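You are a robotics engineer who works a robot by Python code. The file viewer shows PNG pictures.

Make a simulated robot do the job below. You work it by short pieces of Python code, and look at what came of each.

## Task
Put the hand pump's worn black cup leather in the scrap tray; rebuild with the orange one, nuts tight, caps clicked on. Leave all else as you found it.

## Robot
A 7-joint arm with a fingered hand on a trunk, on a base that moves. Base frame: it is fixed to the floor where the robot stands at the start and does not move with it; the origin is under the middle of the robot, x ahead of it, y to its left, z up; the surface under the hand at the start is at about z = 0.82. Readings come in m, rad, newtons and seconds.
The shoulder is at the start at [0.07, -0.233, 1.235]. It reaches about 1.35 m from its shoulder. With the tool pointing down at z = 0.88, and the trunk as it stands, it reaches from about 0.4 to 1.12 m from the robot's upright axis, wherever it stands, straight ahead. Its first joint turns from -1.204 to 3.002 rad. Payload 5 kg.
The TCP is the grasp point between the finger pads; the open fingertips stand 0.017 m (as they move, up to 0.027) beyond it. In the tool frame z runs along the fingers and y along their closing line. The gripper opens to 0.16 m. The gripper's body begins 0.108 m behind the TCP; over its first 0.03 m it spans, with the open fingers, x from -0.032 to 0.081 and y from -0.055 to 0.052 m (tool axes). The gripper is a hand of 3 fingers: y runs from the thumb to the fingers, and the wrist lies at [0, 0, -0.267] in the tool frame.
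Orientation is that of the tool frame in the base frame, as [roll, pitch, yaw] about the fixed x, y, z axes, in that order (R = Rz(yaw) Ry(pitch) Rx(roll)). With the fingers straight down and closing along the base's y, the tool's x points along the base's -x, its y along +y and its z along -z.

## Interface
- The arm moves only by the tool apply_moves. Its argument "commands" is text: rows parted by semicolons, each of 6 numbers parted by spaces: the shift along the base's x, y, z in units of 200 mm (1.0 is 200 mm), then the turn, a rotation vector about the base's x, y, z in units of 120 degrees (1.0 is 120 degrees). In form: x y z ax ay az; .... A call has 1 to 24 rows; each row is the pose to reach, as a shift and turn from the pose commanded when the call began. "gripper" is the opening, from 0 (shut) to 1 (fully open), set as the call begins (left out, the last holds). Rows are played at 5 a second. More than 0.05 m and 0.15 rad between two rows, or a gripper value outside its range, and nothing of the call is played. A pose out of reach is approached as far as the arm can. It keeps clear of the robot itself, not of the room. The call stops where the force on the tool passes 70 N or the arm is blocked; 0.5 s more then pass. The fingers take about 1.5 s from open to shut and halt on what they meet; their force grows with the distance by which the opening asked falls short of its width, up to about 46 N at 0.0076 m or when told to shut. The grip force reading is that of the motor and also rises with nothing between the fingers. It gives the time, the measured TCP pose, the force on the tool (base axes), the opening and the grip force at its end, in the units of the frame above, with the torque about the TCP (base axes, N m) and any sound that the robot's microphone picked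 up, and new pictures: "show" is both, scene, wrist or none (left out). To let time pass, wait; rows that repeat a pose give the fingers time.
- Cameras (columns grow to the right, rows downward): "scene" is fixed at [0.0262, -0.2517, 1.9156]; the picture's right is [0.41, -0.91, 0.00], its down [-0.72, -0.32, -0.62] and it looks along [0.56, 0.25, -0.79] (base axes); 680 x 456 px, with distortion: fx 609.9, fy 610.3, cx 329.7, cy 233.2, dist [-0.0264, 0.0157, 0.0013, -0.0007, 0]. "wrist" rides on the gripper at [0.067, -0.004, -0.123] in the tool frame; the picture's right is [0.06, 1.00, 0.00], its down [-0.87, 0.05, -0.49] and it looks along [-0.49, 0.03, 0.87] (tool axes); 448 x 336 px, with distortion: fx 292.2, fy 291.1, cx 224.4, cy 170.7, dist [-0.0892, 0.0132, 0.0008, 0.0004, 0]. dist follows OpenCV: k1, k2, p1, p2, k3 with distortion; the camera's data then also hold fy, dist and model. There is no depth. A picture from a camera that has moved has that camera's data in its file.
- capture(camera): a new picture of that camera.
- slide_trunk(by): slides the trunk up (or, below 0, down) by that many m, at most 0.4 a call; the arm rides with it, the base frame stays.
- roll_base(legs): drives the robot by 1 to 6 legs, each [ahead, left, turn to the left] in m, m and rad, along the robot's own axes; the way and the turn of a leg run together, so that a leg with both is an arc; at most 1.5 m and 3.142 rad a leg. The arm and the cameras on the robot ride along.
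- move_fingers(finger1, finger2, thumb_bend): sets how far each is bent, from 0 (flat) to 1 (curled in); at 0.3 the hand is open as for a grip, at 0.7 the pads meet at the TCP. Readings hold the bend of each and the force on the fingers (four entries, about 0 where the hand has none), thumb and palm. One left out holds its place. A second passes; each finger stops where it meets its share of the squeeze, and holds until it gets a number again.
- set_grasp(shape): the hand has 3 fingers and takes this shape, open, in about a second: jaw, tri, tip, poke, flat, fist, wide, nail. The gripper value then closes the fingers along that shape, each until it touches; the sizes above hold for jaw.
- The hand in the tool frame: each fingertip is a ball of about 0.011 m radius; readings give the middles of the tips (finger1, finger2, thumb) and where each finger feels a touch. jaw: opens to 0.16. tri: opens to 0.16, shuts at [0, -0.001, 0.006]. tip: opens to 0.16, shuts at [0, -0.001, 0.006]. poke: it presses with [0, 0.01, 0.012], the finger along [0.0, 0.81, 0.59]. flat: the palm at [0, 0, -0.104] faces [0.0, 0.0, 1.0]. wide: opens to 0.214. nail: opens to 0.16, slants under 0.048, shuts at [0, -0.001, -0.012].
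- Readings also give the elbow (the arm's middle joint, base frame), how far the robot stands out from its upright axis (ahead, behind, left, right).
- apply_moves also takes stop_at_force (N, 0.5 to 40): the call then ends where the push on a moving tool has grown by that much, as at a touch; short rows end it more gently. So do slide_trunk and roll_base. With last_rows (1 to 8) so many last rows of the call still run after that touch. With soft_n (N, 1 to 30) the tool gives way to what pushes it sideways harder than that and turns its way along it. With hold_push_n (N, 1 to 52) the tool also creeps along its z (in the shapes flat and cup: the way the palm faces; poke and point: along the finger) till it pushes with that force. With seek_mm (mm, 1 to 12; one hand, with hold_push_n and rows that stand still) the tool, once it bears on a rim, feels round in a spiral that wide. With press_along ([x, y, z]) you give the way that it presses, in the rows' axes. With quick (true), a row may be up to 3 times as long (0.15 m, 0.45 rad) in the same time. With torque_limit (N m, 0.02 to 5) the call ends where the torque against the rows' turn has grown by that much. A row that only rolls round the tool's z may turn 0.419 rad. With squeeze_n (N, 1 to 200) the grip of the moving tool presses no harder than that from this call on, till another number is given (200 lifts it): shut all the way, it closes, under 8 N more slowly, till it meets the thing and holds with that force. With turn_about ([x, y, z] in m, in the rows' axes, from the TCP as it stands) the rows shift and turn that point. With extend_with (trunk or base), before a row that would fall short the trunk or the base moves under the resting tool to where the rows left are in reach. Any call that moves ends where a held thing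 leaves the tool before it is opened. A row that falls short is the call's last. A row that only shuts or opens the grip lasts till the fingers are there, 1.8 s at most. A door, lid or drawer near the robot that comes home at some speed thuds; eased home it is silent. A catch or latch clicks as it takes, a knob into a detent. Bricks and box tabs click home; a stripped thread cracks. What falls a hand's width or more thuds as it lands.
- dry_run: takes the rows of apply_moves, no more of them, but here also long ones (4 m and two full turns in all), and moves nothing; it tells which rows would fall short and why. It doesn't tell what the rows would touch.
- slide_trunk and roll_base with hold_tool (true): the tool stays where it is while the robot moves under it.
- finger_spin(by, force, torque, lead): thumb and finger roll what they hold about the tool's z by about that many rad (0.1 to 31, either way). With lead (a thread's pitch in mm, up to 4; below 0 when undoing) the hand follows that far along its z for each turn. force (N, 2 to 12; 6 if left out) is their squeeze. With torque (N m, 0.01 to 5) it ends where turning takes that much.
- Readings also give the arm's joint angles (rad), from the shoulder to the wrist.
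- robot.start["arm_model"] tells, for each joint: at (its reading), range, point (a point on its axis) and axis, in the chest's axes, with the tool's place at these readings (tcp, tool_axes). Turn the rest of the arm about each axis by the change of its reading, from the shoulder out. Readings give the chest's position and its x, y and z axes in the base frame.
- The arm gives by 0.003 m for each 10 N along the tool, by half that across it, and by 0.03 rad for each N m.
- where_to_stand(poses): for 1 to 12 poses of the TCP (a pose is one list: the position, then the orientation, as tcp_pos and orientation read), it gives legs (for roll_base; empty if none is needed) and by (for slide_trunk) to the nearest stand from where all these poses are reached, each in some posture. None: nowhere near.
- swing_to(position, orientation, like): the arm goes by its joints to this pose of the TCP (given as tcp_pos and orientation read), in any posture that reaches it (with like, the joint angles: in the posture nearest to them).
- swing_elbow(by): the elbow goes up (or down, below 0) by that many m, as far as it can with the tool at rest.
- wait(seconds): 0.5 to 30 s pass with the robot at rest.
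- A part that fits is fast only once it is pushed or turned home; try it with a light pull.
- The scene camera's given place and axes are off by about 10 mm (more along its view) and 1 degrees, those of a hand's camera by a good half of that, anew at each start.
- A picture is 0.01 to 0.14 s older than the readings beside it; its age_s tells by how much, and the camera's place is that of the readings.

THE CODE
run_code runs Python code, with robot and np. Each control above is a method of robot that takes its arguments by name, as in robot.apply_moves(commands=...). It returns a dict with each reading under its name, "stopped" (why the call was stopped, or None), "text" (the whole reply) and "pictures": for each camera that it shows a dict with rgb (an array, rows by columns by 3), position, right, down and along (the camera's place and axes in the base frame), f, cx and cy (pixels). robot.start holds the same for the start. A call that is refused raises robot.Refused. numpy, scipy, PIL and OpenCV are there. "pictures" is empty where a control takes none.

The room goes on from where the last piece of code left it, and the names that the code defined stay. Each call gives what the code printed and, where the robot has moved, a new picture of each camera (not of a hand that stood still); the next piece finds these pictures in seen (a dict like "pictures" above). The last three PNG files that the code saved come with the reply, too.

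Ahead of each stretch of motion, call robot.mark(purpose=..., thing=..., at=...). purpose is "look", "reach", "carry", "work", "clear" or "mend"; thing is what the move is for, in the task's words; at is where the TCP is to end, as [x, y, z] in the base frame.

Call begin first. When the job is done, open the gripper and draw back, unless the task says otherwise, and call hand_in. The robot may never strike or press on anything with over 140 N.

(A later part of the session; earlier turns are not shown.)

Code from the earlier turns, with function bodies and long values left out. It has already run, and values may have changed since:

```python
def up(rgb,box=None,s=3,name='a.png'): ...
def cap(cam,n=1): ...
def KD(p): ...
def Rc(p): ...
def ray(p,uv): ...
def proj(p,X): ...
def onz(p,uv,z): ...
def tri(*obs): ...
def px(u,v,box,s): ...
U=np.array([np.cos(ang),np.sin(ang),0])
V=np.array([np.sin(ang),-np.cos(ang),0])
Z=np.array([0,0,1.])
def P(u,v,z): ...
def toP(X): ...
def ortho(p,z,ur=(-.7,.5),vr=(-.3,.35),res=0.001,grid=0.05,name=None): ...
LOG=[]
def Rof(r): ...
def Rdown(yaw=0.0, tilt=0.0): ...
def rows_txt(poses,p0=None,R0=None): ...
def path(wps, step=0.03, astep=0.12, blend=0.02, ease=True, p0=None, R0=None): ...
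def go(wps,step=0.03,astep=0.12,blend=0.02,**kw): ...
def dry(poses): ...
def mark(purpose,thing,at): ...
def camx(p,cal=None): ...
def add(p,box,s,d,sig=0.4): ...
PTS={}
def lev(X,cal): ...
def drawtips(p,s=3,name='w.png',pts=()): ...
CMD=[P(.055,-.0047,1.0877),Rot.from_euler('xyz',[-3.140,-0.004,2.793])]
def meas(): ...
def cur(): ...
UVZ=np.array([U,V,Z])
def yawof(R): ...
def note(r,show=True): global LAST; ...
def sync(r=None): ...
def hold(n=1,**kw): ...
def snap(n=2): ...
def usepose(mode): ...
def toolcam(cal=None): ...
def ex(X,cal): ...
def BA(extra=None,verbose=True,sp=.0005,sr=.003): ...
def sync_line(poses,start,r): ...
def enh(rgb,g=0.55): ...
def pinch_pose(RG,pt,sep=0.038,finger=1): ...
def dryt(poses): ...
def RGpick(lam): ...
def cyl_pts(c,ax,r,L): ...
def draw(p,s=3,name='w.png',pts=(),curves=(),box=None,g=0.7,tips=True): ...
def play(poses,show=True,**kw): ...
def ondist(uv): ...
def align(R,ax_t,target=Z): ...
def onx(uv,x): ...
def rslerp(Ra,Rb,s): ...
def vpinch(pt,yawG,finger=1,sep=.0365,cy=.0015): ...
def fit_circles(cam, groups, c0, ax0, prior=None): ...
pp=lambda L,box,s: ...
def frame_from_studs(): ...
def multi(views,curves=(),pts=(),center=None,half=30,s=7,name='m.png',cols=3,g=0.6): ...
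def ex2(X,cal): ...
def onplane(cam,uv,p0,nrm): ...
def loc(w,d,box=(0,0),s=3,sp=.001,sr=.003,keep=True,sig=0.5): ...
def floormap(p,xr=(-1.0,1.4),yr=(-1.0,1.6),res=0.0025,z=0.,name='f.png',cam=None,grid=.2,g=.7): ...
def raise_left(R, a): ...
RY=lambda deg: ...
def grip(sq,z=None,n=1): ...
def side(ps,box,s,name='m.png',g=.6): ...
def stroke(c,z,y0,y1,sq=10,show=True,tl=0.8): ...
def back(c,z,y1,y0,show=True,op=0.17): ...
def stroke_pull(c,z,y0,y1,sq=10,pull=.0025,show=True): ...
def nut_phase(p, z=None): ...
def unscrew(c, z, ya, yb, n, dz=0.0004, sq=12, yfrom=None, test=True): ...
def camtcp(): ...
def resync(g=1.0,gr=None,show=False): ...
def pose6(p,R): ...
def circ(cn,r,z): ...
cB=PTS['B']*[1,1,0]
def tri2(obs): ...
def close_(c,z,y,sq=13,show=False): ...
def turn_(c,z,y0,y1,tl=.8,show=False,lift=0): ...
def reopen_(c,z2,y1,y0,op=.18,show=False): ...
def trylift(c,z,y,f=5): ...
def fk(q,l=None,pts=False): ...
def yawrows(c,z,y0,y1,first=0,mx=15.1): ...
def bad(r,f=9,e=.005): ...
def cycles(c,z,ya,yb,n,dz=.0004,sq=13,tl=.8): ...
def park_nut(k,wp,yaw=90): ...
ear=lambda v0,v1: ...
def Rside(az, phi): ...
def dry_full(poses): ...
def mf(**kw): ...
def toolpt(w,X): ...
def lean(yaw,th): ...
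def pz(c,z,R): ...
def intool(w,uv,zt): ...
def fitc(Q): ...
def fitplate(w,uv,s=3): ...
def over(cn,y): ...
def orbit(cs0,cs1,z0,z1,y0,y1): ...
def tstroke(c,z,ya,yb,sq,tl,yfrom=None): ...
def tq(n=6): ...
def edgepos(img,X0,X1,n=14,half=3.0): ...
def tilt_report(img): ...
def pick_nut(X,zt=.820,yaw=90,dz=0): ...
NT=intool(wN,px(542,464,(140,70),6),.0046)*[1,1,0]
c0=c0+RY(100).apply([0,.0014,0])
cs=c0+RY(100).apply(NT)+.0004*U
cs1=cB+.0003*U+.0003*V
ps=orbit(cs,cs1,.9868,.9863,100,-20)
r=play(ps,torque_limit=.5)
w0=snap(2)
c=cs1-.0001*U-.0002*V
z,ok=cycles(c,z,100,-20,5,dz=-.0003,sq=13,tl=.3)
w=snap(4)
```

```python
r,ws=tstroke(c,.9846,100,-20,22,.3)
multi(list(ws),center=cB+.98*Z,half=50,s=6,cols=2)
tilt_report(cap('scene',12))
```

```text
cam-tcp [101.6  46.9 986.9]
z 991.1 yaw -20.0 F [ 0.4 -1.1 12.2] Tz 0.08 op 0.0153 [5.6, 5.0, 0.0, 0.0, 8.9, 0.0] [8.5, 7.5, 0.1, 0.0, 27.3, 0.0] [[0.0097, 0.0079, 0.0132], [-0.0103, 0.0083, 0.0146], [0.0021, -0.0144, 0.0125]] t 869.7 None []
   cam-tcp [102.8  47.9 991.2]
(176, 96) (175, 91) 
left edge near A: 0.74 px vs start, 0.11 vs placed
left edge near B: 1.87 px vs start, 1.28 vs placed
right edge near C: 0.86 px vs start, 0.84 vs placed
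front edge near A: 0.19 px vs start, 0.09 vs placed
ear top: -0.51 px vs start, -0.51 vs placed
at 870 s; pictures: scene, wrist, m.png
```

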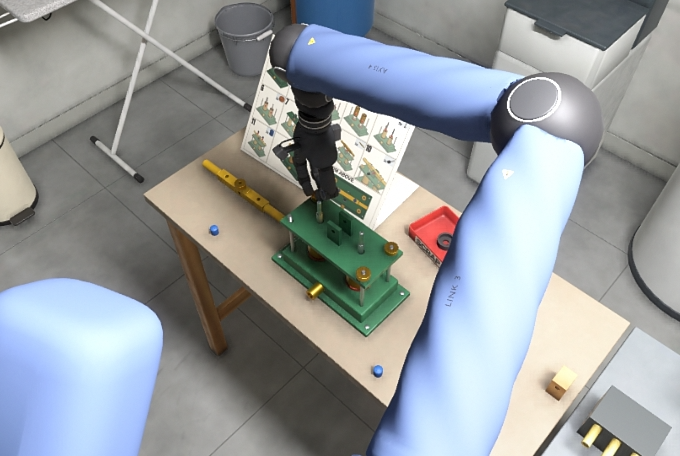

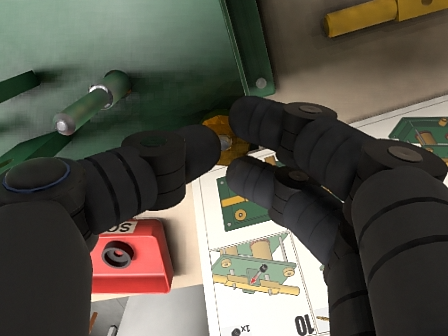

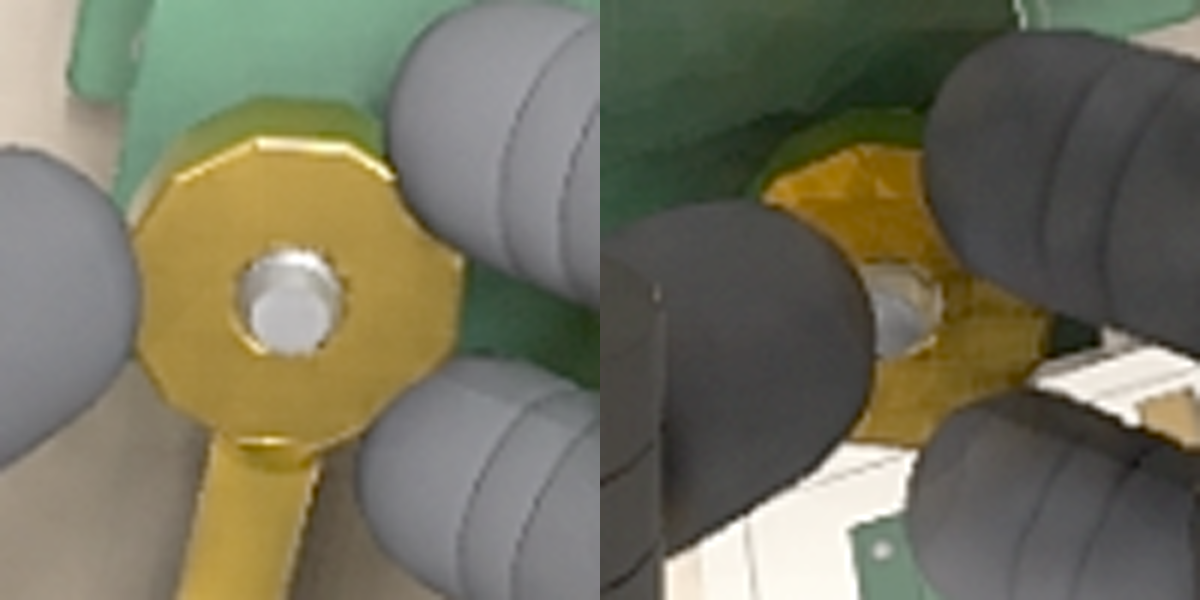

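```python
def regrip(c,z,ya,sq,zback=None):
    y=yawof(CMD[1]); y=y+360*round((ya-60-y)/360)
    r=reopen_(c,z if zback is None else zback,y,ya)
    if bad(r): print('back',r['stopped']); note(r); return r,None
    r=play([(c+z*Z,RY(ya))]*2,gripper=0.0,squeeze_n=sq)
    w0=snap(2); w0['tcp'],w0['R']=w0['cmd']
    draw(w0,8,'w.png',[toolpt(w0,[0,0.0,.9850-.9835])],[],(175,100,275,200),tips=False)
    return r,w0
mark('mend','nut',c+.983*Z)
r,w0=regrip(c,.9828,100,20,zback=.9838)
```

```text
t=875.1 P [101.6  45.9 985.3] cmd [101.7  47.1 982.8] yaw 100.0 dR [-0.001  0.     0.001] F [ 0.6 -2.7  1.1] T [-0.11 -0.02  0.  ] op 0.0198 ff 0.0 [0.1, 0.0, 0.0, 0.0, 0.1, 0.0] | stop: None
    ["joints allow a turn about the tool's z of: [2.967, -3.316]"]
   cam-tcp [101.6  47.1 985.4]
at 876 s; pictures: scene, wrist, w.png
```

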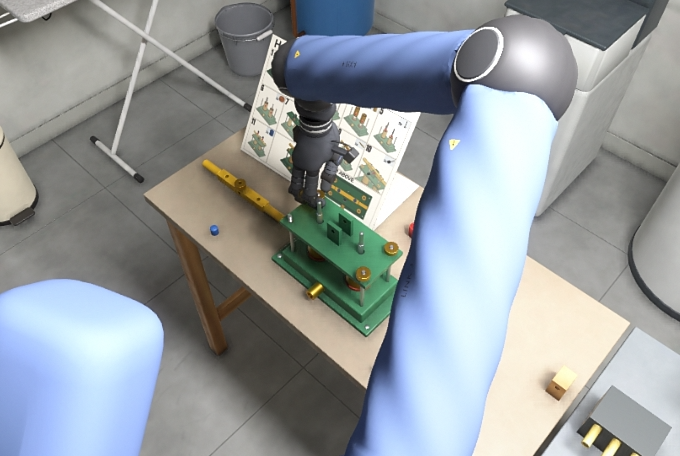

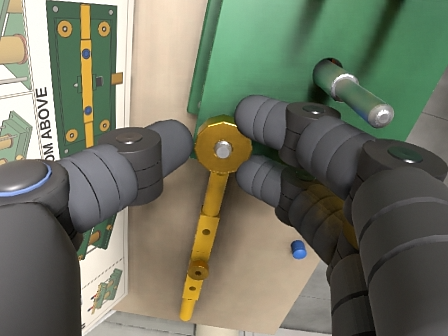

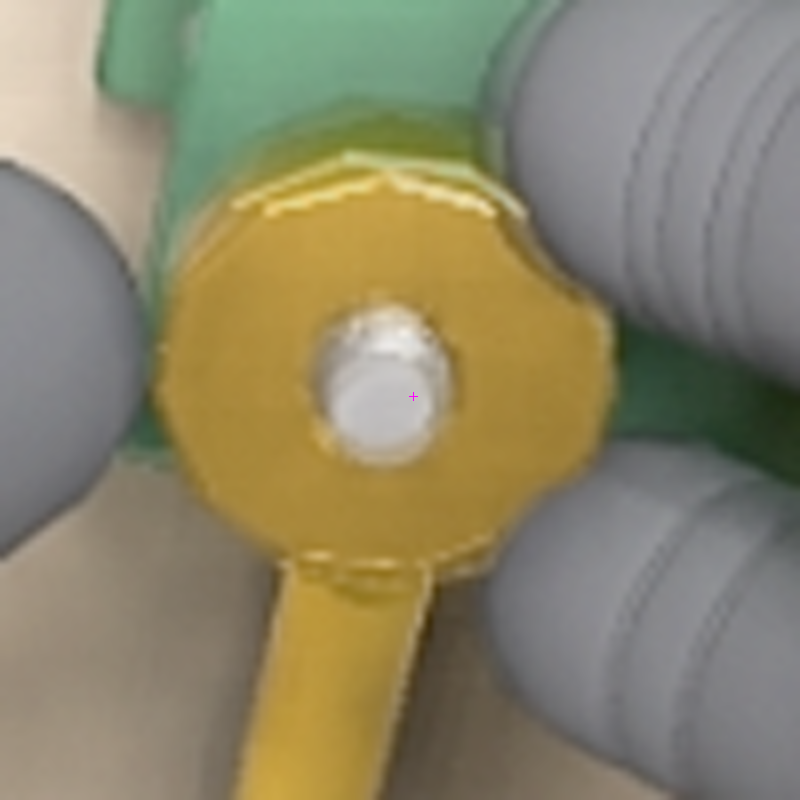

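```python
r=robot.capture(camera='wrist'); print(r['text'][:1500])
w1=snap(3); w1['tcp'],w1['R']=w1['cmd']
draw(w1,8,'w.png',[toolpt(w1,[0,0.0,.9850-.9835])],[],(175,100,275,200),tips=False)
```

```text
taken
   cam-tcp [101.6  47.1 985.4]
at 876 s; pictures: w.png
```

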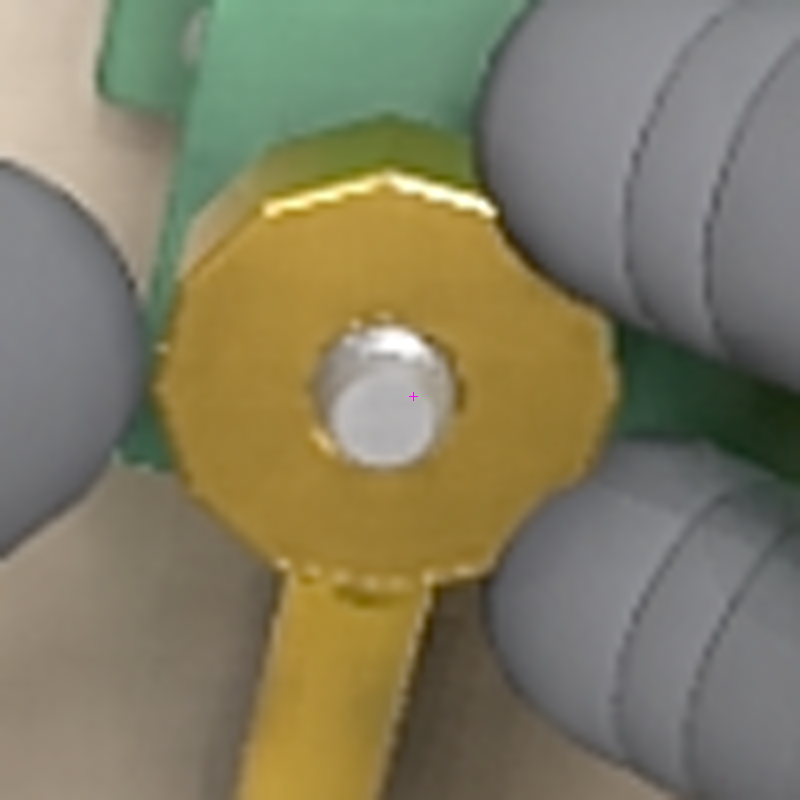

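```python
r=robot.wait(seconds=.5); note(r); print(r['bend'],r['fingertips'],r['touch'])
```

```text
t=876.0 P [101.6  46.7 983.4] cmd [101.7  47.1 982.8] yaw 100.0 dR [-0.001  0.     0.001] F [ 0.2 -0.7  0.2] T [ 0.01 -0.01  0.06] op 0.015 ff 19.5 [7.0, 7.7, 0.1, 0.0, 13.9, 0.1] | stop: None
    ['mean force: [-0.31, -0.37, 0.09]', 'touch: [[0.0111, 0.0059, 0.0055], [-0.0121, 0.0069, 0.0051], [0.0014, -0.013, 0.0035]]']
[0.71, 0.7, 0.64] [[0.0148, 0.0091, 0.0044], [-0.0145, 0.0107, 0.005], [-0.0005, -0.02, 0.0031]] [[0.0111, 0.0059, 0.0055], [-0.0121, 0.0069, 0.0051], [0.0014, -0.013, 0.0035]]
at 876 s; pictures: scene, wrist
```

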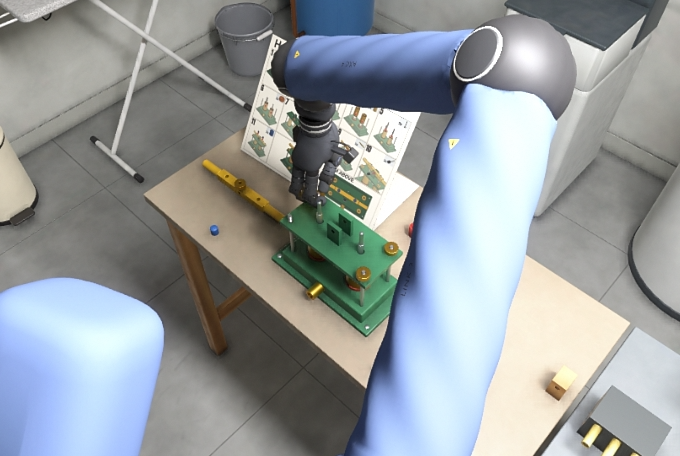

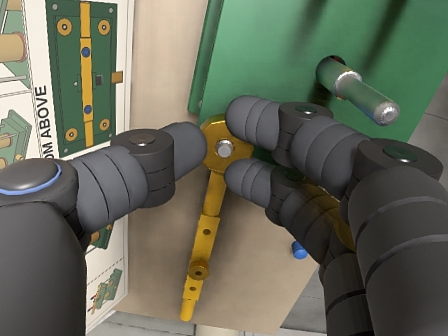

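```python
w2=snap(4); w2['tcp'],w2['R']=w2['cmd']
draw(w2,6,'w.png',[PTS['B']],[circ(cB,.014,.981)],(150,80,310,220))
s=cap('scene',10)
multi([s],center=cB+.98*Z,half=30,s=14,name='m.png',cols=1)
for l in LOG[-14:]:
    p=toP(np.array(l['tcp_pos']))*1000
    print('%.1f'%l['t'],p.round(1),'%.0f'%yawof(Rof(l)),'F',np.round(UVZ@np.array(l['force']),1),'Tz',l['ft_torque'][2],l['opening'],l['bend'],l['finger forces'][:2],l['finger forces'][4],(np.array(l['fingertips'])*1000).round(0).tolist())
```

```text
cam-tcp [102.   46.7 982.6]
(288, 164) 
852.6 [100.6  47.6 985.4] 100 F [ 0.2  1.  -0.6] Tz -0.01 0.0194 [0.67, 0.67, 0.64] [3.6, 3.2] 7.8 [[15.0, 18.0, 6.0], [-15.0, 18.0, 6.0], [-0.0, -23.0, 5.0]]
854.9 [101.6  46.8 985.4] -20 F [-2.1 -2.1  0.2] Tz 0.06 0.018 [0.68, 0.68, 0.64] [6.9, 5.0] 10.2 [[15.0, 15.0, 6.0], [-15.0, 16.0, 6.0], [0.0, -22.0, 5.0]]
856.2 [102.   46.8 985.9] -20 F [-0.4 -0.3  0.1] Tz 0.0 0.0296 [0.63, 0.63, 0.62] [0.0, 0.0] 0.0 [[15.0, 24.0, 6.0], [-14.0, 24.0, 7.0], [-0.0, -26.0, 6.0]]
858.6 [101.2  46.9 986.7] 100 F [-0.4  0.  -0.4] Tz -0.01 0.03 [0.63, 0.63, 0.62] [0.0, 0.1] 0.1 [[15.0, 24.0, 6.0], [-16.0, 25.0, 6.0], [-0.0, -26.0, 6.0]]
859.9 [101.2  46.4 986.7] 100 F [ 0.1 -1.3 -0.2] Tz 0.01 0.0186 [0.67, 0.67, 0.64] [1.5, 1.0] 1.6 [[15.0, 17.0, 7.0], [-15.0, 16.0, 6.0], [0.0, -24.0, 5.0]]
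862.2 [101.6  47.6 984.9] -20 F [ 0.7 -0.8  0.1] Tz 0.04 0.0183 [0.68, 0.68, 0.64] [5.4, 4.1] 7.0 [[15.0, 15.0, 6.0], [-15.0, 15.0, 6.0], [0.0, -23.0, 4.0]]
863.7 [101.3  47.7 985.3] -20 F [-0.7  0.8  0. ] Tz -0.01 0.0283 [0.63, 0.63, 0.63] [0.0, 0.0] 0.1 [[15.0, 24.0, 7.0], [-14.0, 24.0, 6.0], [0.0, -26.0, 5.0]]
866.0 [101.1  47.3 985.4] 100 F [ 0.  -0.8 -0.5] Tz -0.04 0.0297 [0.63, 0.63, 0.62] [0.1, 0.0] 0.0 [[14.0, 26.0, 7.0], [-15.0, 25.0, 6.0], [-1.0, -26.0, 5.0]]
867.3 [101.3  47.1 985. ] 100 F [ 0.  -1.4  1. ] Tz -0.06 0.0205 [0.67, 0.67, 0.63] [5.6, 5.0] 8.9 [[15.0, 16.0, 6.0], [-15.0, 16.0, 6.0], [0.0, -23.0, 4.0]]
869.7 [102.2  46.7 991.1] -20 F [ 0.4 -1.1 12.2] Tz 0.08 0.0153 [0.7, 0.7, 0.66] [8.5, 7.5] 27.3 [[15.0, 12.0, 5.0], [-15.0, 12.0, 4.0], [1.0, -14.0, 1.0]]
871.5 [102.3  47.  991.2] -20 F [-0.4  0.   0.2] Tz -0.03 0.03 [0.63, 0.63, 0.62] [0.1, 0.1] 0.0 [[15.0, 25.0, 6.0], [-15.0, 25.0, 6.0], [0.0, -28.0, 6.0]]
874.1 [101.3  46.4 985.9] 100 F [ 0.1 -0.3  0.6] Tz 0.0 0.0291 [0.63, 0.63, 0.63] [0.0, 0.1] 0.0 [[15.0, 25.0, 6.0], [-15.0, 25.0, 6.0], [-0.0, -26.0, 6.0]]
875.1 [101.6  45.9 985.3] 100 F [ 0.6 -2.7  1.1] Tz 0.0 0.0198 [0.67, 0.68, 0.63] [0.1, 0.0] 0.1 [[15.0, 16.0, 7.0], [-15.0, 15.0, 5.0], [-0.0, -26.0, 6.0]]
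876.0 [101.6  46.7 983.4] 100 F [ 0.2 -0.7  0.2] Tz 0.06 0.015 [0.71, 0.7, 0.64] [7.0, 7.7] 13.9 [[15.0, 9.0, 4.0], [-14.0, 11.0, 5.0], [-0.0, -20.0, 3.0]]
at 876 s; pictures: w.png, m.png
```

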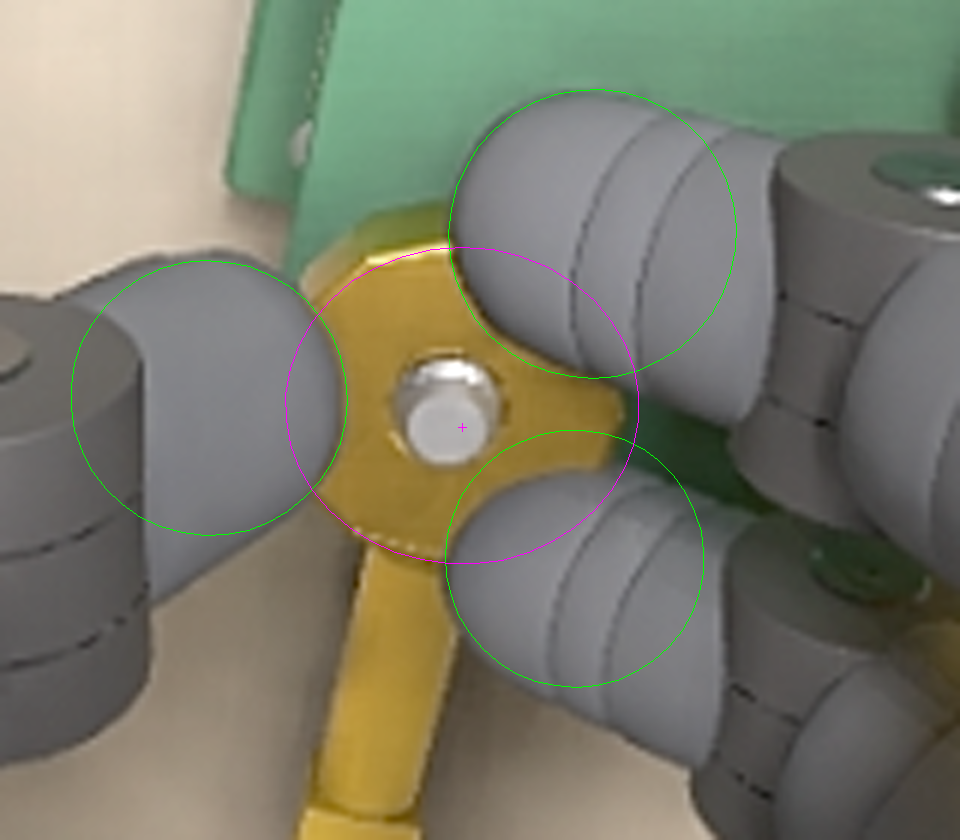

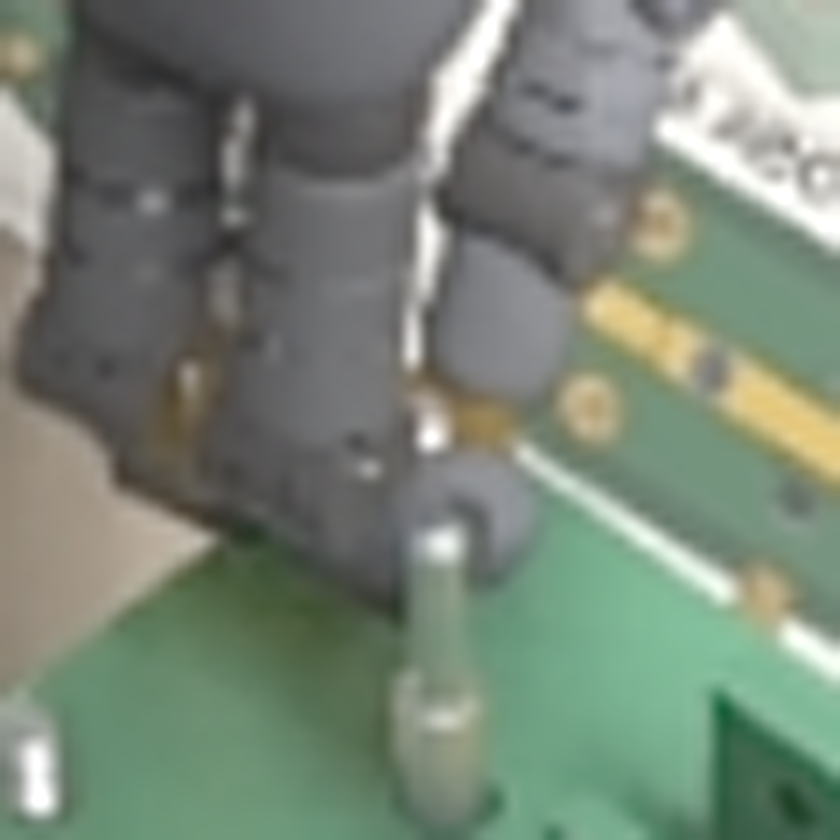

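```python
mark('work','nut',c+.9835*Z)
def yw(r,mid): 
    y=yawof(Rof(r)); return y+360*round((mid-y)/360)
r=play(yawrows(c,.9835,100,-20,mx=10.1),torque_limit=.3)
print(yw(r,40),r['touch'],r['bend'])
w3=snap(3); w3['tcp'],w3['R']=w3['cmd']
draw(w3,6,'w.png',[PTS['B']],[circ(cB,.014,.981)],(150,80,310,220))
tilt_report(cap('scene',12))
```

```text
t=879.5 P [ 99.6  42.5 989.4] cmd [ 99.6  42.5 989.4] yaw -0.2 dR [0. 0. 0.] F [-1.2 -5.6  4.6] T [ 0.03 -0.23  0.01] op 0.0073 ff 20.6 [15.0, 16.1, 0.0, 0.1, 26.0, 0.1] | stop: stopped in row 11: the torque grew by the amount asked; the commanded pose is now the measured one
    ['touch: [[0.0094, 0.0028, 0.0102], [-0.0119, 0.0132, 0.0129], [-0.0017, -0.0105, 0.0115]]', "joints allow a turn about the tool's z of: [1.222, -5.061]", 'stopped in row 11: the torque grew by the amount asked; the commanded pose is now the measured one']
-0.18747937898723172 [[0.0094, 0.0028, 0.0102], [-0.0119, 0.0132, 0.0129], [-0.0017, -0.0105, 0.0115]] [0.74, 0.67, 0.67]
   cam-tcp [ 99.8  42.5 991.2]
left edge near A: 0.76 px vs start, 0.13 vs placed
left edge near B: 1.18 px vs start, 0.59 vs placed
right edge near C: 0.97 px vs start, 0.96 vs placed
front edge near A: 0.51 px vs start, 0.41 vs placed
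ear top: -0.40 px vs start, -0.40 vs placed
at 879 s; pictures: scene, wrist, w.png
```

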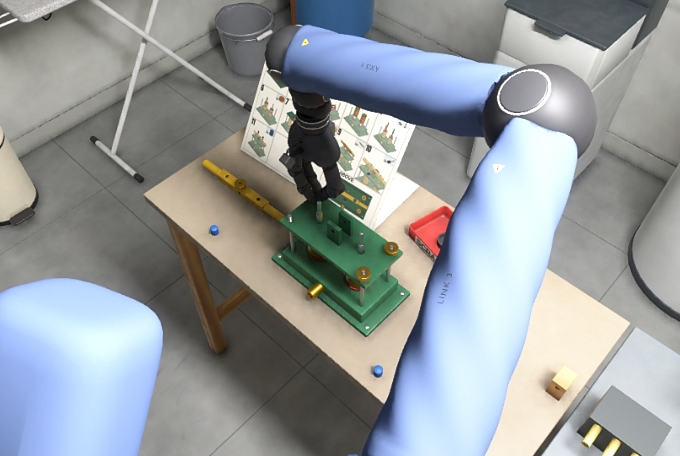

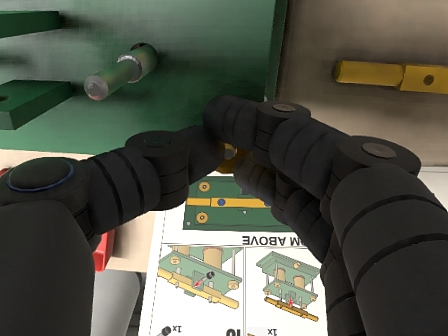

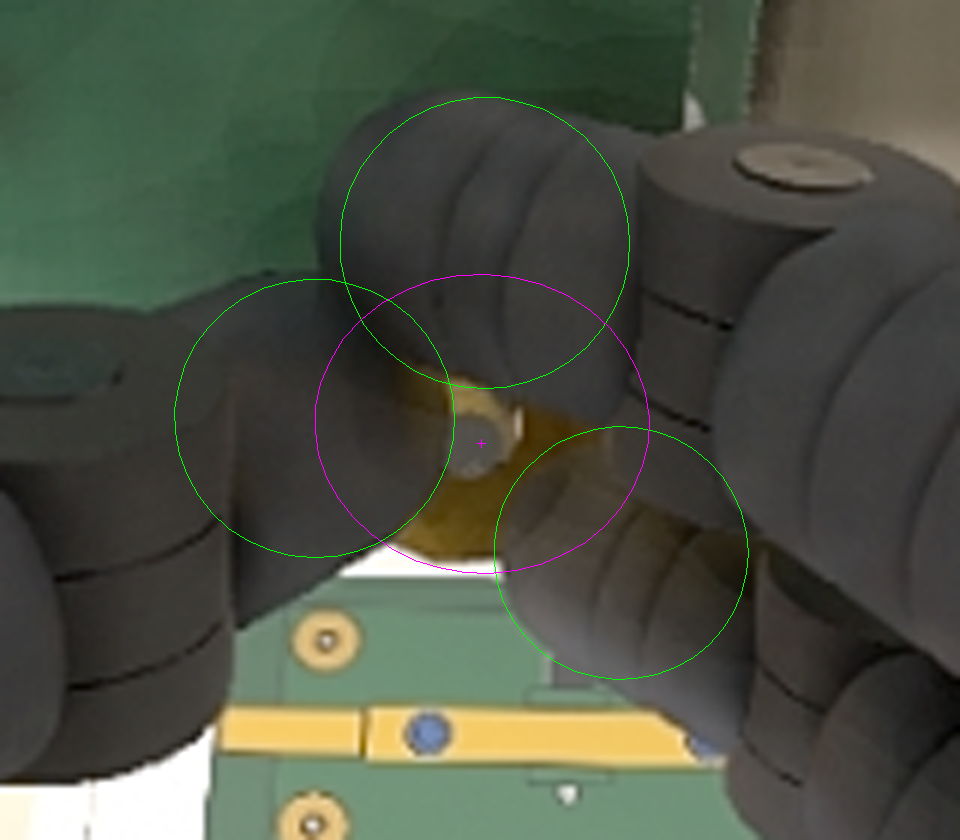

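```python
for l in LOG:
    if 667<l['t']<711 and l['opening']<.021:
        p=toP(np.array(l['tcp_pos']))*1000
        print('%.1f'%l['t'],p.round(1),'%.0f'%yawof(Rof(l)),'F',np.round(UVZ@np.array(l['force']),1),'Tz',l['ft_torque'][2],l['opening'],l['finger forces'][:2],l['finger forces'][4],(np.array(l['fingertips'])*1000).round(0).tolist(),l['touch'])
print()
for l in LOG:
    if 150<l['t']<480 and l['opening']<.022 and l['finger forces'][4]>15:
        p=toP(np.array(l['tcp_pos']))*1000
        print('%.1f'%l['t'],p.round(1),'%.0f'%yawof(Rof(l)),'F',np.round(UVZ@np.array(l['force']),1),'Tz',l['ft_torque'][2],l['opening'],l['finger forces'][:2],l['finger forces'][4],(np.array(l['fingertips'])*1000).round(0).tolist(),l['touch'])
```

```text
667.7 [-95.3  45.9 986.3] -160 F [-1.2 -1.  -0.7] Tz -0.06 0.019 [6.3, 4.6] 9.0 [[14.0, 14.0, 6.0], [-14.0, 15.0, 5.0], [0.0, -22.0, 4.0]] [[0.01, 0.0086, 0.0062], [-0.0074, 0.0101, 0.0063], [-0.0008, -0.014, 0.0058]]
669.9 [-93.7  47.  986.9] 80 F [-3.2 -0.   0.2] Tz 0.0 0.0168 [11.3, 6.7] 14.3 [[14.0, 14.0, 6.0], [-14.0, 15.0, 5.0], [0.0, -22.0, 3.0]] [[0.0104, 0.0076, 0.0063], [-0.0085, 0.0084, 0.0052], [-0.0013, -0.0139, 0.0062]]
674.9 [-94.   46.1 986.7] -160 F [1.  0.4 0.4] Tz 0.02 0.0156 [6.8, 9.4] 15.3 [[15.0, 16.0, 6.0], [-15.0, 15.0, 6.0], [0.0, -22.0, 3.0]] [[0.0086, 0.0099, 0.0056], [-0.0101, 0.0094, 0.0058], [0.001, -0.0131, 0.0056]]
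677.1 [-95.7  46.5 987.8] 80 F [-2.6  1.   1.2] Tz 0.02 0.0155 [9.1, 9.1] 15.3 [[15.0, 14.0, 6.0], [-15.0, 15.0, 6.0], [-0.0, -20.0, 4.0]] [[0.0095, 0.0103, 0.0059], [-0.0093, 0.009, 0.0062], [0.0014, -0.0129, 0.0061]]
682.0 [-95.   45.9 987. ] -160 F [0.4 0.9 0.6] Tz 0.01 0.0187 [4.5, 6.0] 10.1 [[15.0, 16.0, 7.0], [-15.0, 17.0, 5.0], [0.0, -23.0, 3.0]] [[0.009, 0.0097, 0.0051], [-0.0102, 0.0104, 0.0061], [-0.0002, -0.0142, 0.0056]]
684.3 [-93.9  45.7 990.6] 80 F [-1.3 -3.1 10.3] Tz 0.04 0.0141 [3.7, 4.7] 16.3 [[15.0, 12.0, 4.0], [-15.0, 12.0, 5.0], [0.0, -13.0, 1.0]] [[0.01, 0.0073, 0.0139], [-0.0112, 0.0088, 0.0123], [0.0022, -0.0132, 0.0135]]
689.4 [-94.6  47.3 984. ] 118 F [-1.5  0.3 -0.2] Tz 0.09 0.0169 [7.7, 7.9] 13.8 [[15.0, 16.0, 6.0], [-15.0, 16.0, 6.0], [0.0, -22.0, 3.0]] [[0.0097, 0.01, 0.0058], [-0.0109, 0.0095, 0.0057], [0.0018, -0.0137, 0.0043]]
690.0 [-94.8  47.3 983.8] 113 F [ 0.5  1.7 -0.1] Tz 0.03 0.0173 [10.7, 10.6] 20.2 [[16.0, 14.0, 6.0], [-15.0, 15.0, 6.0], [0.0, -22.0, 3.0]] [[0.0093, 0.01, 0.0057], [-0.0113, 0.0088, 0.0062], [0.0029, -0.0135, 0.0047]]
690.5 [-95.   47.3 983.9] 108 F [ 2.9  0.7 -0.6] Tz 0.03 0.0173 [9.8, 11.8] 20.2 [[16.0, 14.0, 6.0], [-15.0, 15.0, 6.0], [0.0, -22.0, 3.0]] [[0.0089, 0.0104, 0.0051], [-0.0116, 0.0088, 0.0059], [0.0026, -0.013, 0.0047]]
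691.1 [-94.8  47.3 983.8] 103 F [-2.1  1.  -1.1] Tz 0.09 0.0173 [11.9, 10.9] 19.5 [[16.0, 14.0, 6.0], [-15.0, 15.0, 6.0], [0.0, -22.0, 3.0]] [[0.0091, 0.0096, 0.006], [-0.0114, 0.0088, 0.0062], [0.0007, -0.0133, 0.0052]]
691.7 [-94.9  47.1 983.7] 98 F [-0.1  2.1  0. ] Tz 0.05 0.0173 [11.1, 11.0] 20.4 [[16.0, 14.0, 6.0], [-15.0, 15.0, 6.0], [0.0, -22.0, 3.0]] [[0.0091, 0.0105, 0.0053], [-0.0111, 0.0095, 0.0061], [0.0011, -0.013, 0.0051]]
692.5 [-95.   47.  983.8] 80 F [-1.5  0.2 -0.5] Tz 0.08 0.0173 [12.3, 11.2] 19.6 [[16.0, 14.0, 6.0], [-15.0, 15.0, 6.0], [0.0, -22.0, 3.0]] [[0.009, 0.0103, 0.0065], [-0.011, 0.0081, 0.0052], [0.0007, -0.0124, 0.0056]]
697.7 [-93.7  47.  984.4] -160 F [2.5 1.2 0.2] Tz -0.05 0.0187 [9.4, 8.8] 18.2 [[15.0, 15.0, 6.0], [-15.0, 17.0, 6.0], [1.0, -22.0, 4.0]] [[0.0104, 0.01, 0.0061], [-0.0101, 0.0111, 0.0061], [-0.0025, -0.0132, 0.0052]]
699.9 [-96.1  47.8 985.3] 80 F [-4.1  2.  -0.3] Tz 0.07 0.0173 [12.2, 8.4] 19.0 [[15.0, 14.0, 5.0], [-15.0, 16.0, 5.0], [0.0, -21.0, 4.0]] [[0.0102, 0.0078, 0.0069], [-0.0087, 0.0109, 0.0069], [-0.0008, -0.0123, 0.0066]]
702.1 [-95.   45.9 985.5] -160 F [4.7 3.1 0.5] Tz -0.04 0.0172 [11.9, 10.5] 19.2 [[15.0, 14.0, 5.0], [-15.0, 16.0, 5.0], [0.0, -21.0, 4.0]] [[0.0108, 0.0078, 0.0073], [-0.0087, 0.0115, 0.007], [-0.0008, -0.0123, 0.0068]]
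708.0 [-95.   45.1 984.9] 90 F [-0.7  3.2 -0.5] Tz 0.05 0.0169 [5.4, 5.9] 12.4 [[14.0, 16.0, 5.0], [-14.0, 16.0, 6.0], [0.0, -21.0, 6.0]] [[0.0077, 0.0119, 0.0069], [-0.012, 0.0102, 0.006], [0.0022, -0.0128, 0.0065]]
710.1 [-94.1  45.6 987.6] -160 F [ 3.5 -2.6  0.6] Tz -0.03 0.0163 [5.3, 6.8] 13.7 [[15.0, 15.0, 6.0], [-15.0, 15.0, 7.0], [0.0, -21.0, 6.0]] [[0.0091, 0.0099, 0.0067], [-0.0101, 0.0097, 0.0073], [0.0004, -0.0116, 0.0069]]

224.1 [101.   47.5 985.6] 101 F [-0.9 -5.2  1.1] Tz -0.02 0.0159 [12.7, 11.5] 15.8 [[16.0, 14.0, 6.0], [-15.0, 15.0, 6.0], [-0.0, -22.0, 4.0]] [[0.0105, 0.0089, 0.0063], [-0.0103, 0.0095, 0.0054], [0.0004, -0.0123, 0.0042]]
430.1 [-93.4  46.5 987. ] -160 F [ 7.6 -1.3 -0.2] Tz -0.03 0.015 [5.3, 6.2] 15.1 [[15.0, 15.0, 6.0], [-15.0, 17.0, 6.0], [-0.0, -20.0, 5.0]] [[0.0088, 0.0101, 0.0056], [-0.0098, 0.0106, 0.0062], [0.0009, -0.0124, 0.0048]]
at 879 s; pictures: none, as the robot has not moved
```

```python
mark('mend','nut',c+.985*Z)
r=play([cur()],gripper=.18,show=False)
r=play([(c+.987*Z,RY(0))]+yawrows(c,.985,0,100))
r=play([(c+.9848*Z,RY(100))]*2,gripper=0.0,squeeze_n=14)
print(r['bend'],(np.array(r['fingertips'])*1000).round(1).tolist())
w0=snap(3); w0['tcp'],w0['R']=w0['cmd']
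draw(w0,6,'w.png',[PTS['B']],[circ(cB,.014,.981)],(150,80,310,220))
```

```text
t=884.7 P [103.3  46.5 984.6] cmd [101.7  47.1 985. ] yaw 100.3 dR [0.005 0.002 0.005] F [0.  0.9 0.5] T [-0.01 -0.01  0.  ] op 0.0287 ff 0.0 [0.0, 0.1, 0.0, 0.0, 0.0, 0.0] | stop: None
    ["joints allow a turn about the tool's z of: [2.967, -3.316]"]
t=886.2 P [103.7  46.6 984.1] cmd [101.7  47.1 984.8] yaw 100.3 dR [0.006 0.004 0.006] F [ 0.6  1.2 -0.1] T [0.04 0.01 0.01] op 0.0148 ff 11.2 [3.1, 2.9, 0.0, 0.0, 6.0, 0.0] | stop: None
    ['touch: [[0.0103, 0.0109, 0.0057], [-0.0113, 0.007, 0.0053], [0.0013, -0.0119, 0.0038]]', "joints allow a turn about the tool's z of: [2.967, -3.316]"]
[0.68, 0.7, 0.65] [[15.0, 16.6, 6.0], [-15.3, 10.7, 5.0], [-0.2, -20.4, 3.9]]
   cam-tcp [105.2  47.8 984.8]
at 886 s; pictures: scene, wrist, w.png
```

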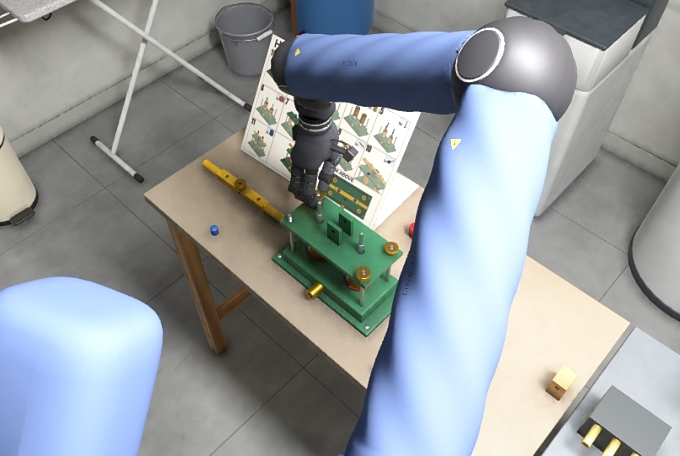

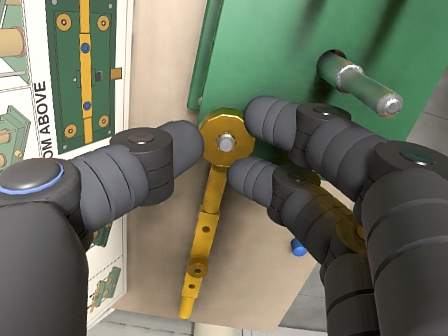

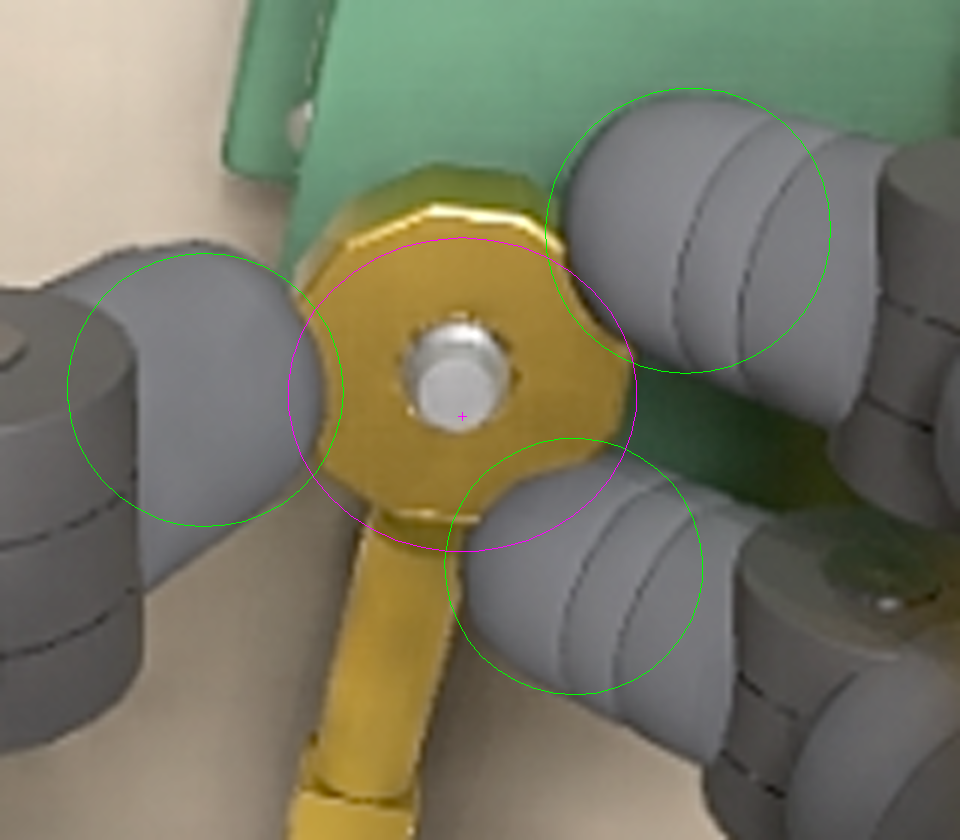

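```python
c2=c-.002*U
r=play([(c2+.9846*Z,RY(100))]*2)
print(r['bend'],(np.array(r['fingertips'])*1000).round(1).tolist())
w0=snap(3); w0['tcp'],w0['R']=w0['cmd']
draw(w0,6,'w.png',[PTS['B']],[circ(cB,.014,.981)],(150,80,310,220))
```

```text
t=886.9 P [103.3  46.5 984.1] cmd [ 99.7  47.1 984.6] yaw 100.3 dR [0.007 0.006 0.006] F [5.1 1.1 0.6] T [0.03 0.05 0.04] op 0.0134 ff 13.9 [4.9, 6.4, 0.1, 0.1, 11.9, 0.0] | stop: None
    ['touch: [[0.0105, 0.0106, 0.0056], [-0.011, 0.0068, 0.0045], [0.0016, -0.0115, 0.0039]]', "joints allow a turn about the tool's z of: [2.967, -3.316]"]
[0.68, 0.7, 0.65] [[15.1, 15.1, 5.7], [-15.3, 10.7, 5.0], [-0.2, -20.4, 3.9]]
   cam-tcp [104.8  47.6 984.8]
at 887 s; pictures: scene, wrist, w.png
```

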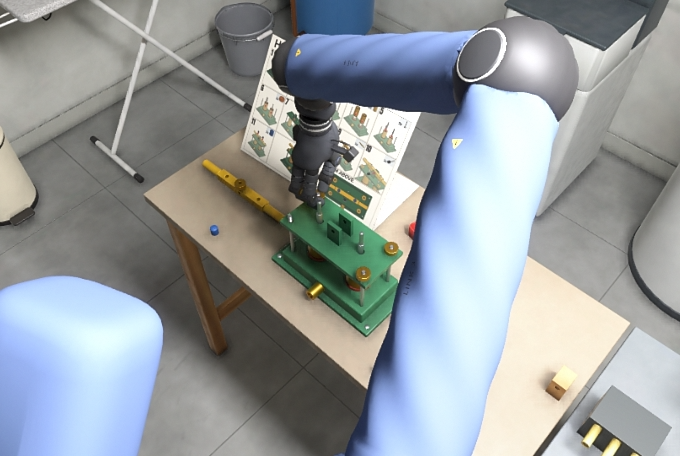

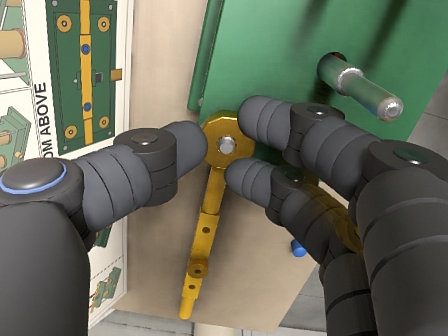

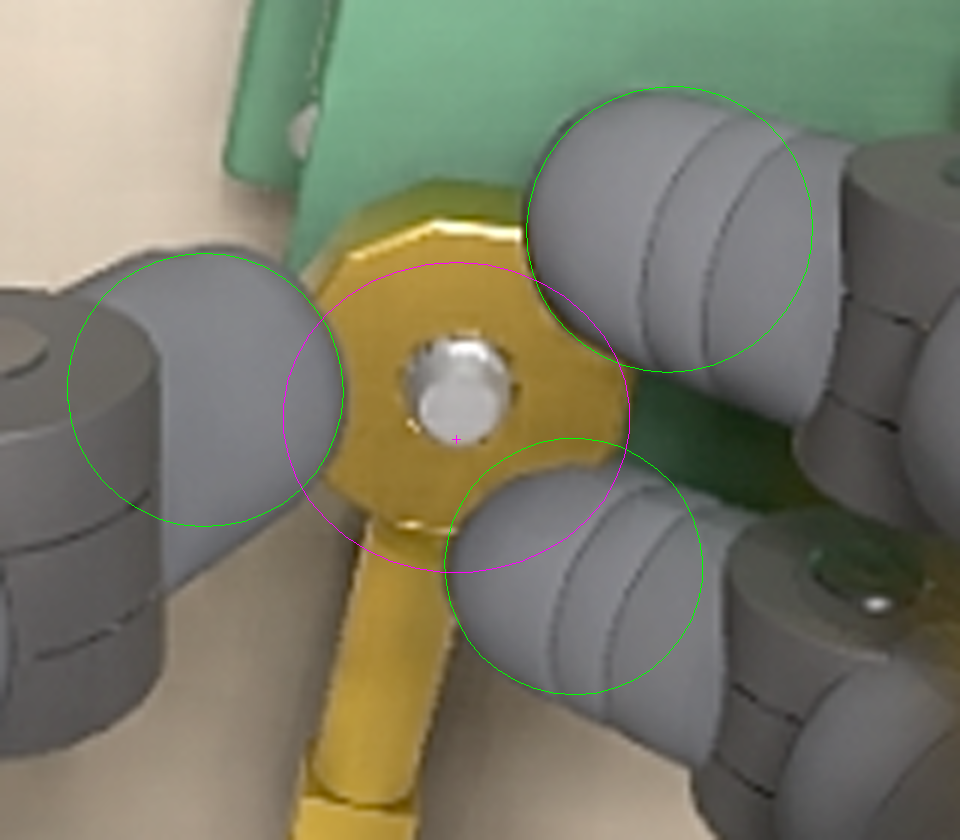

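```python
mark('work','nut',c+.9835*Z)
NT=np.array([.001,0,0])
ps=orbit(c-.0008*U,c,.984,.9832,100,-20)
r=play(ps,torque_limit=.15)
print(yw(r,40),r['touch'],r['bend'],(np.array(r['fingertips'])*1000).round(1).tolist())
w3=snap(3); w3['tcp'],w3['R']=w3['cmd']
draw(w3,6,'w.png',[PTS['B']],[circ(cB,.014,.981)],(150,80,310,220))
tilt_report(cap('scene',12))
```

```text
t=887.9 P [101.6  47.  983.1] cmd [101.6  47.  983.1] yaw 89.1 dR [0. 0. 0.] F [-0.5  3.4 -0.1] T [-0.02 -0.02  0.09] op 0.0135 ff 13.5 [13.6, 11.3, 0.0, 0.0, 12.9, 0.0] | stop: stopped in row 3: the torque grew by the amount asked; the commanded pose is now the measured one
    ['touch: [[0.0108, 0.0107, 0.0054], [-0.0103, 0.0087, 0.0047], [0.002, -0.0134, 0.0036]]', "joints allow a turn about the tool's z of: [2.793, -3.491]", 'stopped in row 3: the torque grew by the amount asked; the commanded pose is now the measured one']
89.08996242169881 [[0.0108, 0.0107, 0.0054], [-0.0103, 0.0087, 0.0047], [0.002, -0.0134, 0.0036]] [0.68, 0.7, 0.65] [[14.9, 13.9, 5.7], [-15.3, 10.7, 5.0], [-0.2, -20.4, 3.9]]
   cam-tcp [103.6  47.1 984.9]
left edge near A: 0.72 px vs start, 0.08 vs placed
left edge near B: 1.60 px vs start, 1.01 vs placed
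right edge near C: 1.15 px vs start, 1.14 vs placed
front edge near A: 0.53 px vs start, 0.43 vs placed
ear top: 0.26 px vs start, 0.26 vs placed
at 888 s; pictures: scene, wrist, w.png
```

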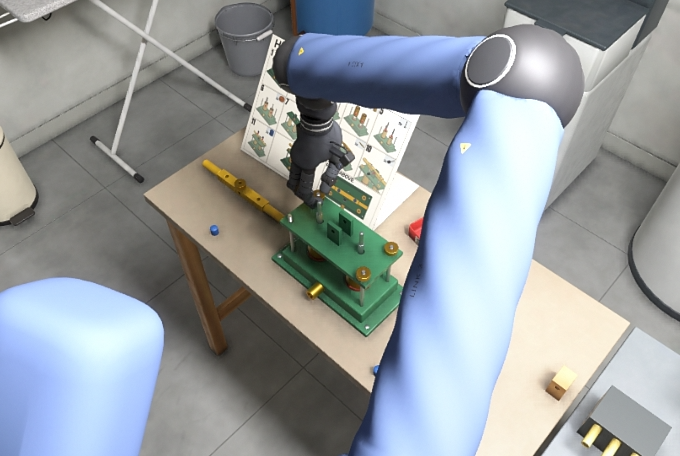

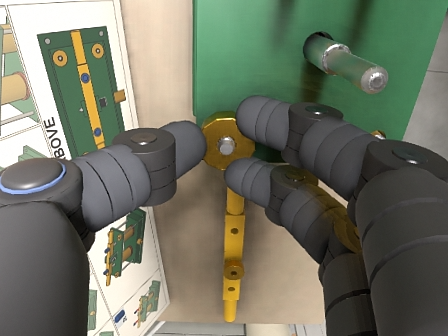

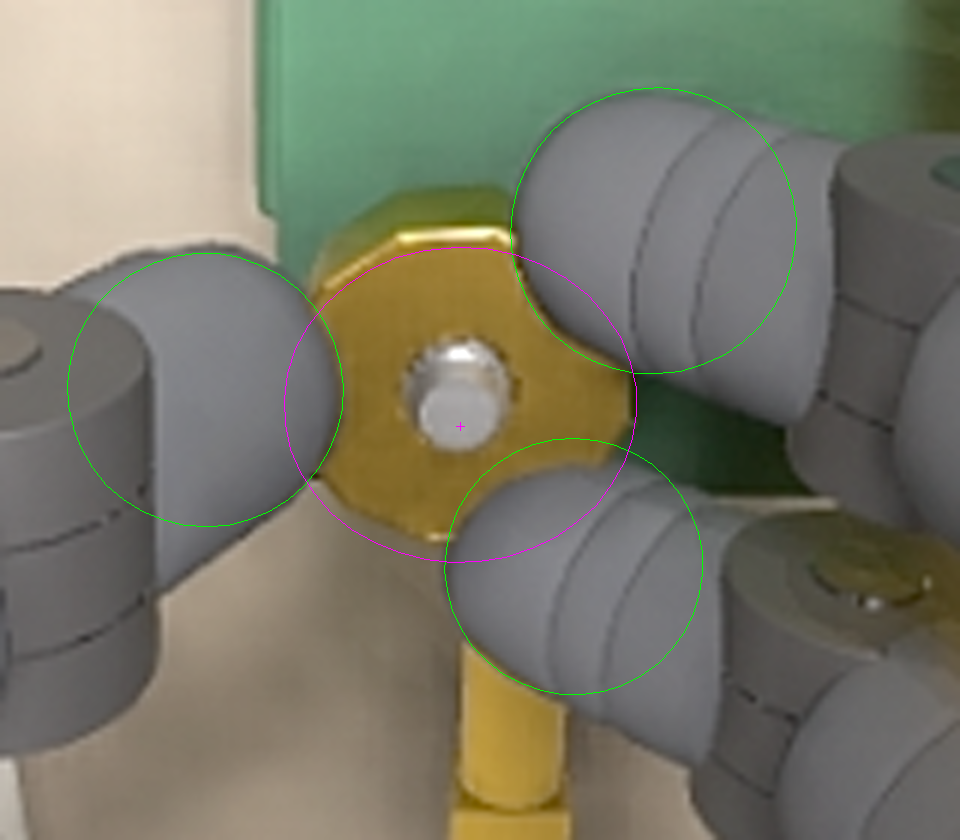

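```python
c3=CMD[0]*[1,1,0]+.0005*V
r=play([(c3+.9826*Z,RY(89))],gripper=0.0,squeeze_n=22)
r=play([(c3+.9822*Z,RY(y)) for y in (84,78,72,66,60,54)],torque_limit=.35)
print(yw(r,40),r['touch'],r['bend'],(np.array(r['fingertips'])*1000).round(1).tolist())
w4=snap(3); w4['tcp'],w4['R']=w4['cmd']
draw(w4,6,'w.png',[PTS['B']],[circ(cB,.014,.981)],(150,80,310,220))
tilt_report(cap('scene',12))
```

```text
t=888.5 P [101.7  47.1 982.7] cmd [101.6  47.5 982.6] yaw 89.2 dR [-0.003 -0.002  0.004] F [-2.   0.4  0. ] T [-0.01 -0.01  0.09] op 0.014 ff 21.6 [19.6, 13.5, 0.1, 0.0, 18.6, 0.0] | stop: None
    ['touch: [[0.0101, 0.0101, 0.005], [-0.0104, 0.0081, 0.0046], [0.002, -0.0135, 0.0042]]', "joints allow a turn about the tool's z of: [2.793, -3.491]"]
t=890.7 P [101.9  46.  981.9] cmd [101.6  47.5 982.2] yaw 54.3 dR [-0.003 -0.007  0.005] F [-8.3 -1.1  0.8] T [ 0.02 -0.03  0.16] op 0.0131 ff 22.0 [14.1, 8.0, 0.0, 0.0, 18.3, 0.0] | stop: None
    ['touch: [[0.0116, 0.0075, 0.0041], [-0.0127, 0.0068, 0.0058], [-0.0009, -0.0122, 0.0045]]', "joints allow a turn about the tool's z of: [2.094, -4.189]"]
54.31142425725783 [[0.0116, 0.0075, 0.0041], [-0.0127, 0.0068, 0.0058], [-0.0009, -0.0122, 0.0045]] [0.71, 0.7, 0.66] [[15.5, 9.7, 4.3], [-14.7, 9.1, 5.1], [-0.7, -16.8, 3.6]]
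   cam-tcp [101.5  47.5 983.1]
left edge near A: 0.88 px vs start, 0.24 vs placed
left edge near B: 3.15 px vs start, 2.56 vs placed
right edge near C: 1.02 px vs start, 1.01 vs placed
front edge near A: 0.55 px vs start, 0.45 vs placed
ear top: 0.30 px vs start, 0.30 vs placed
at 891 s; pictures: scene, wrist, w.png
```

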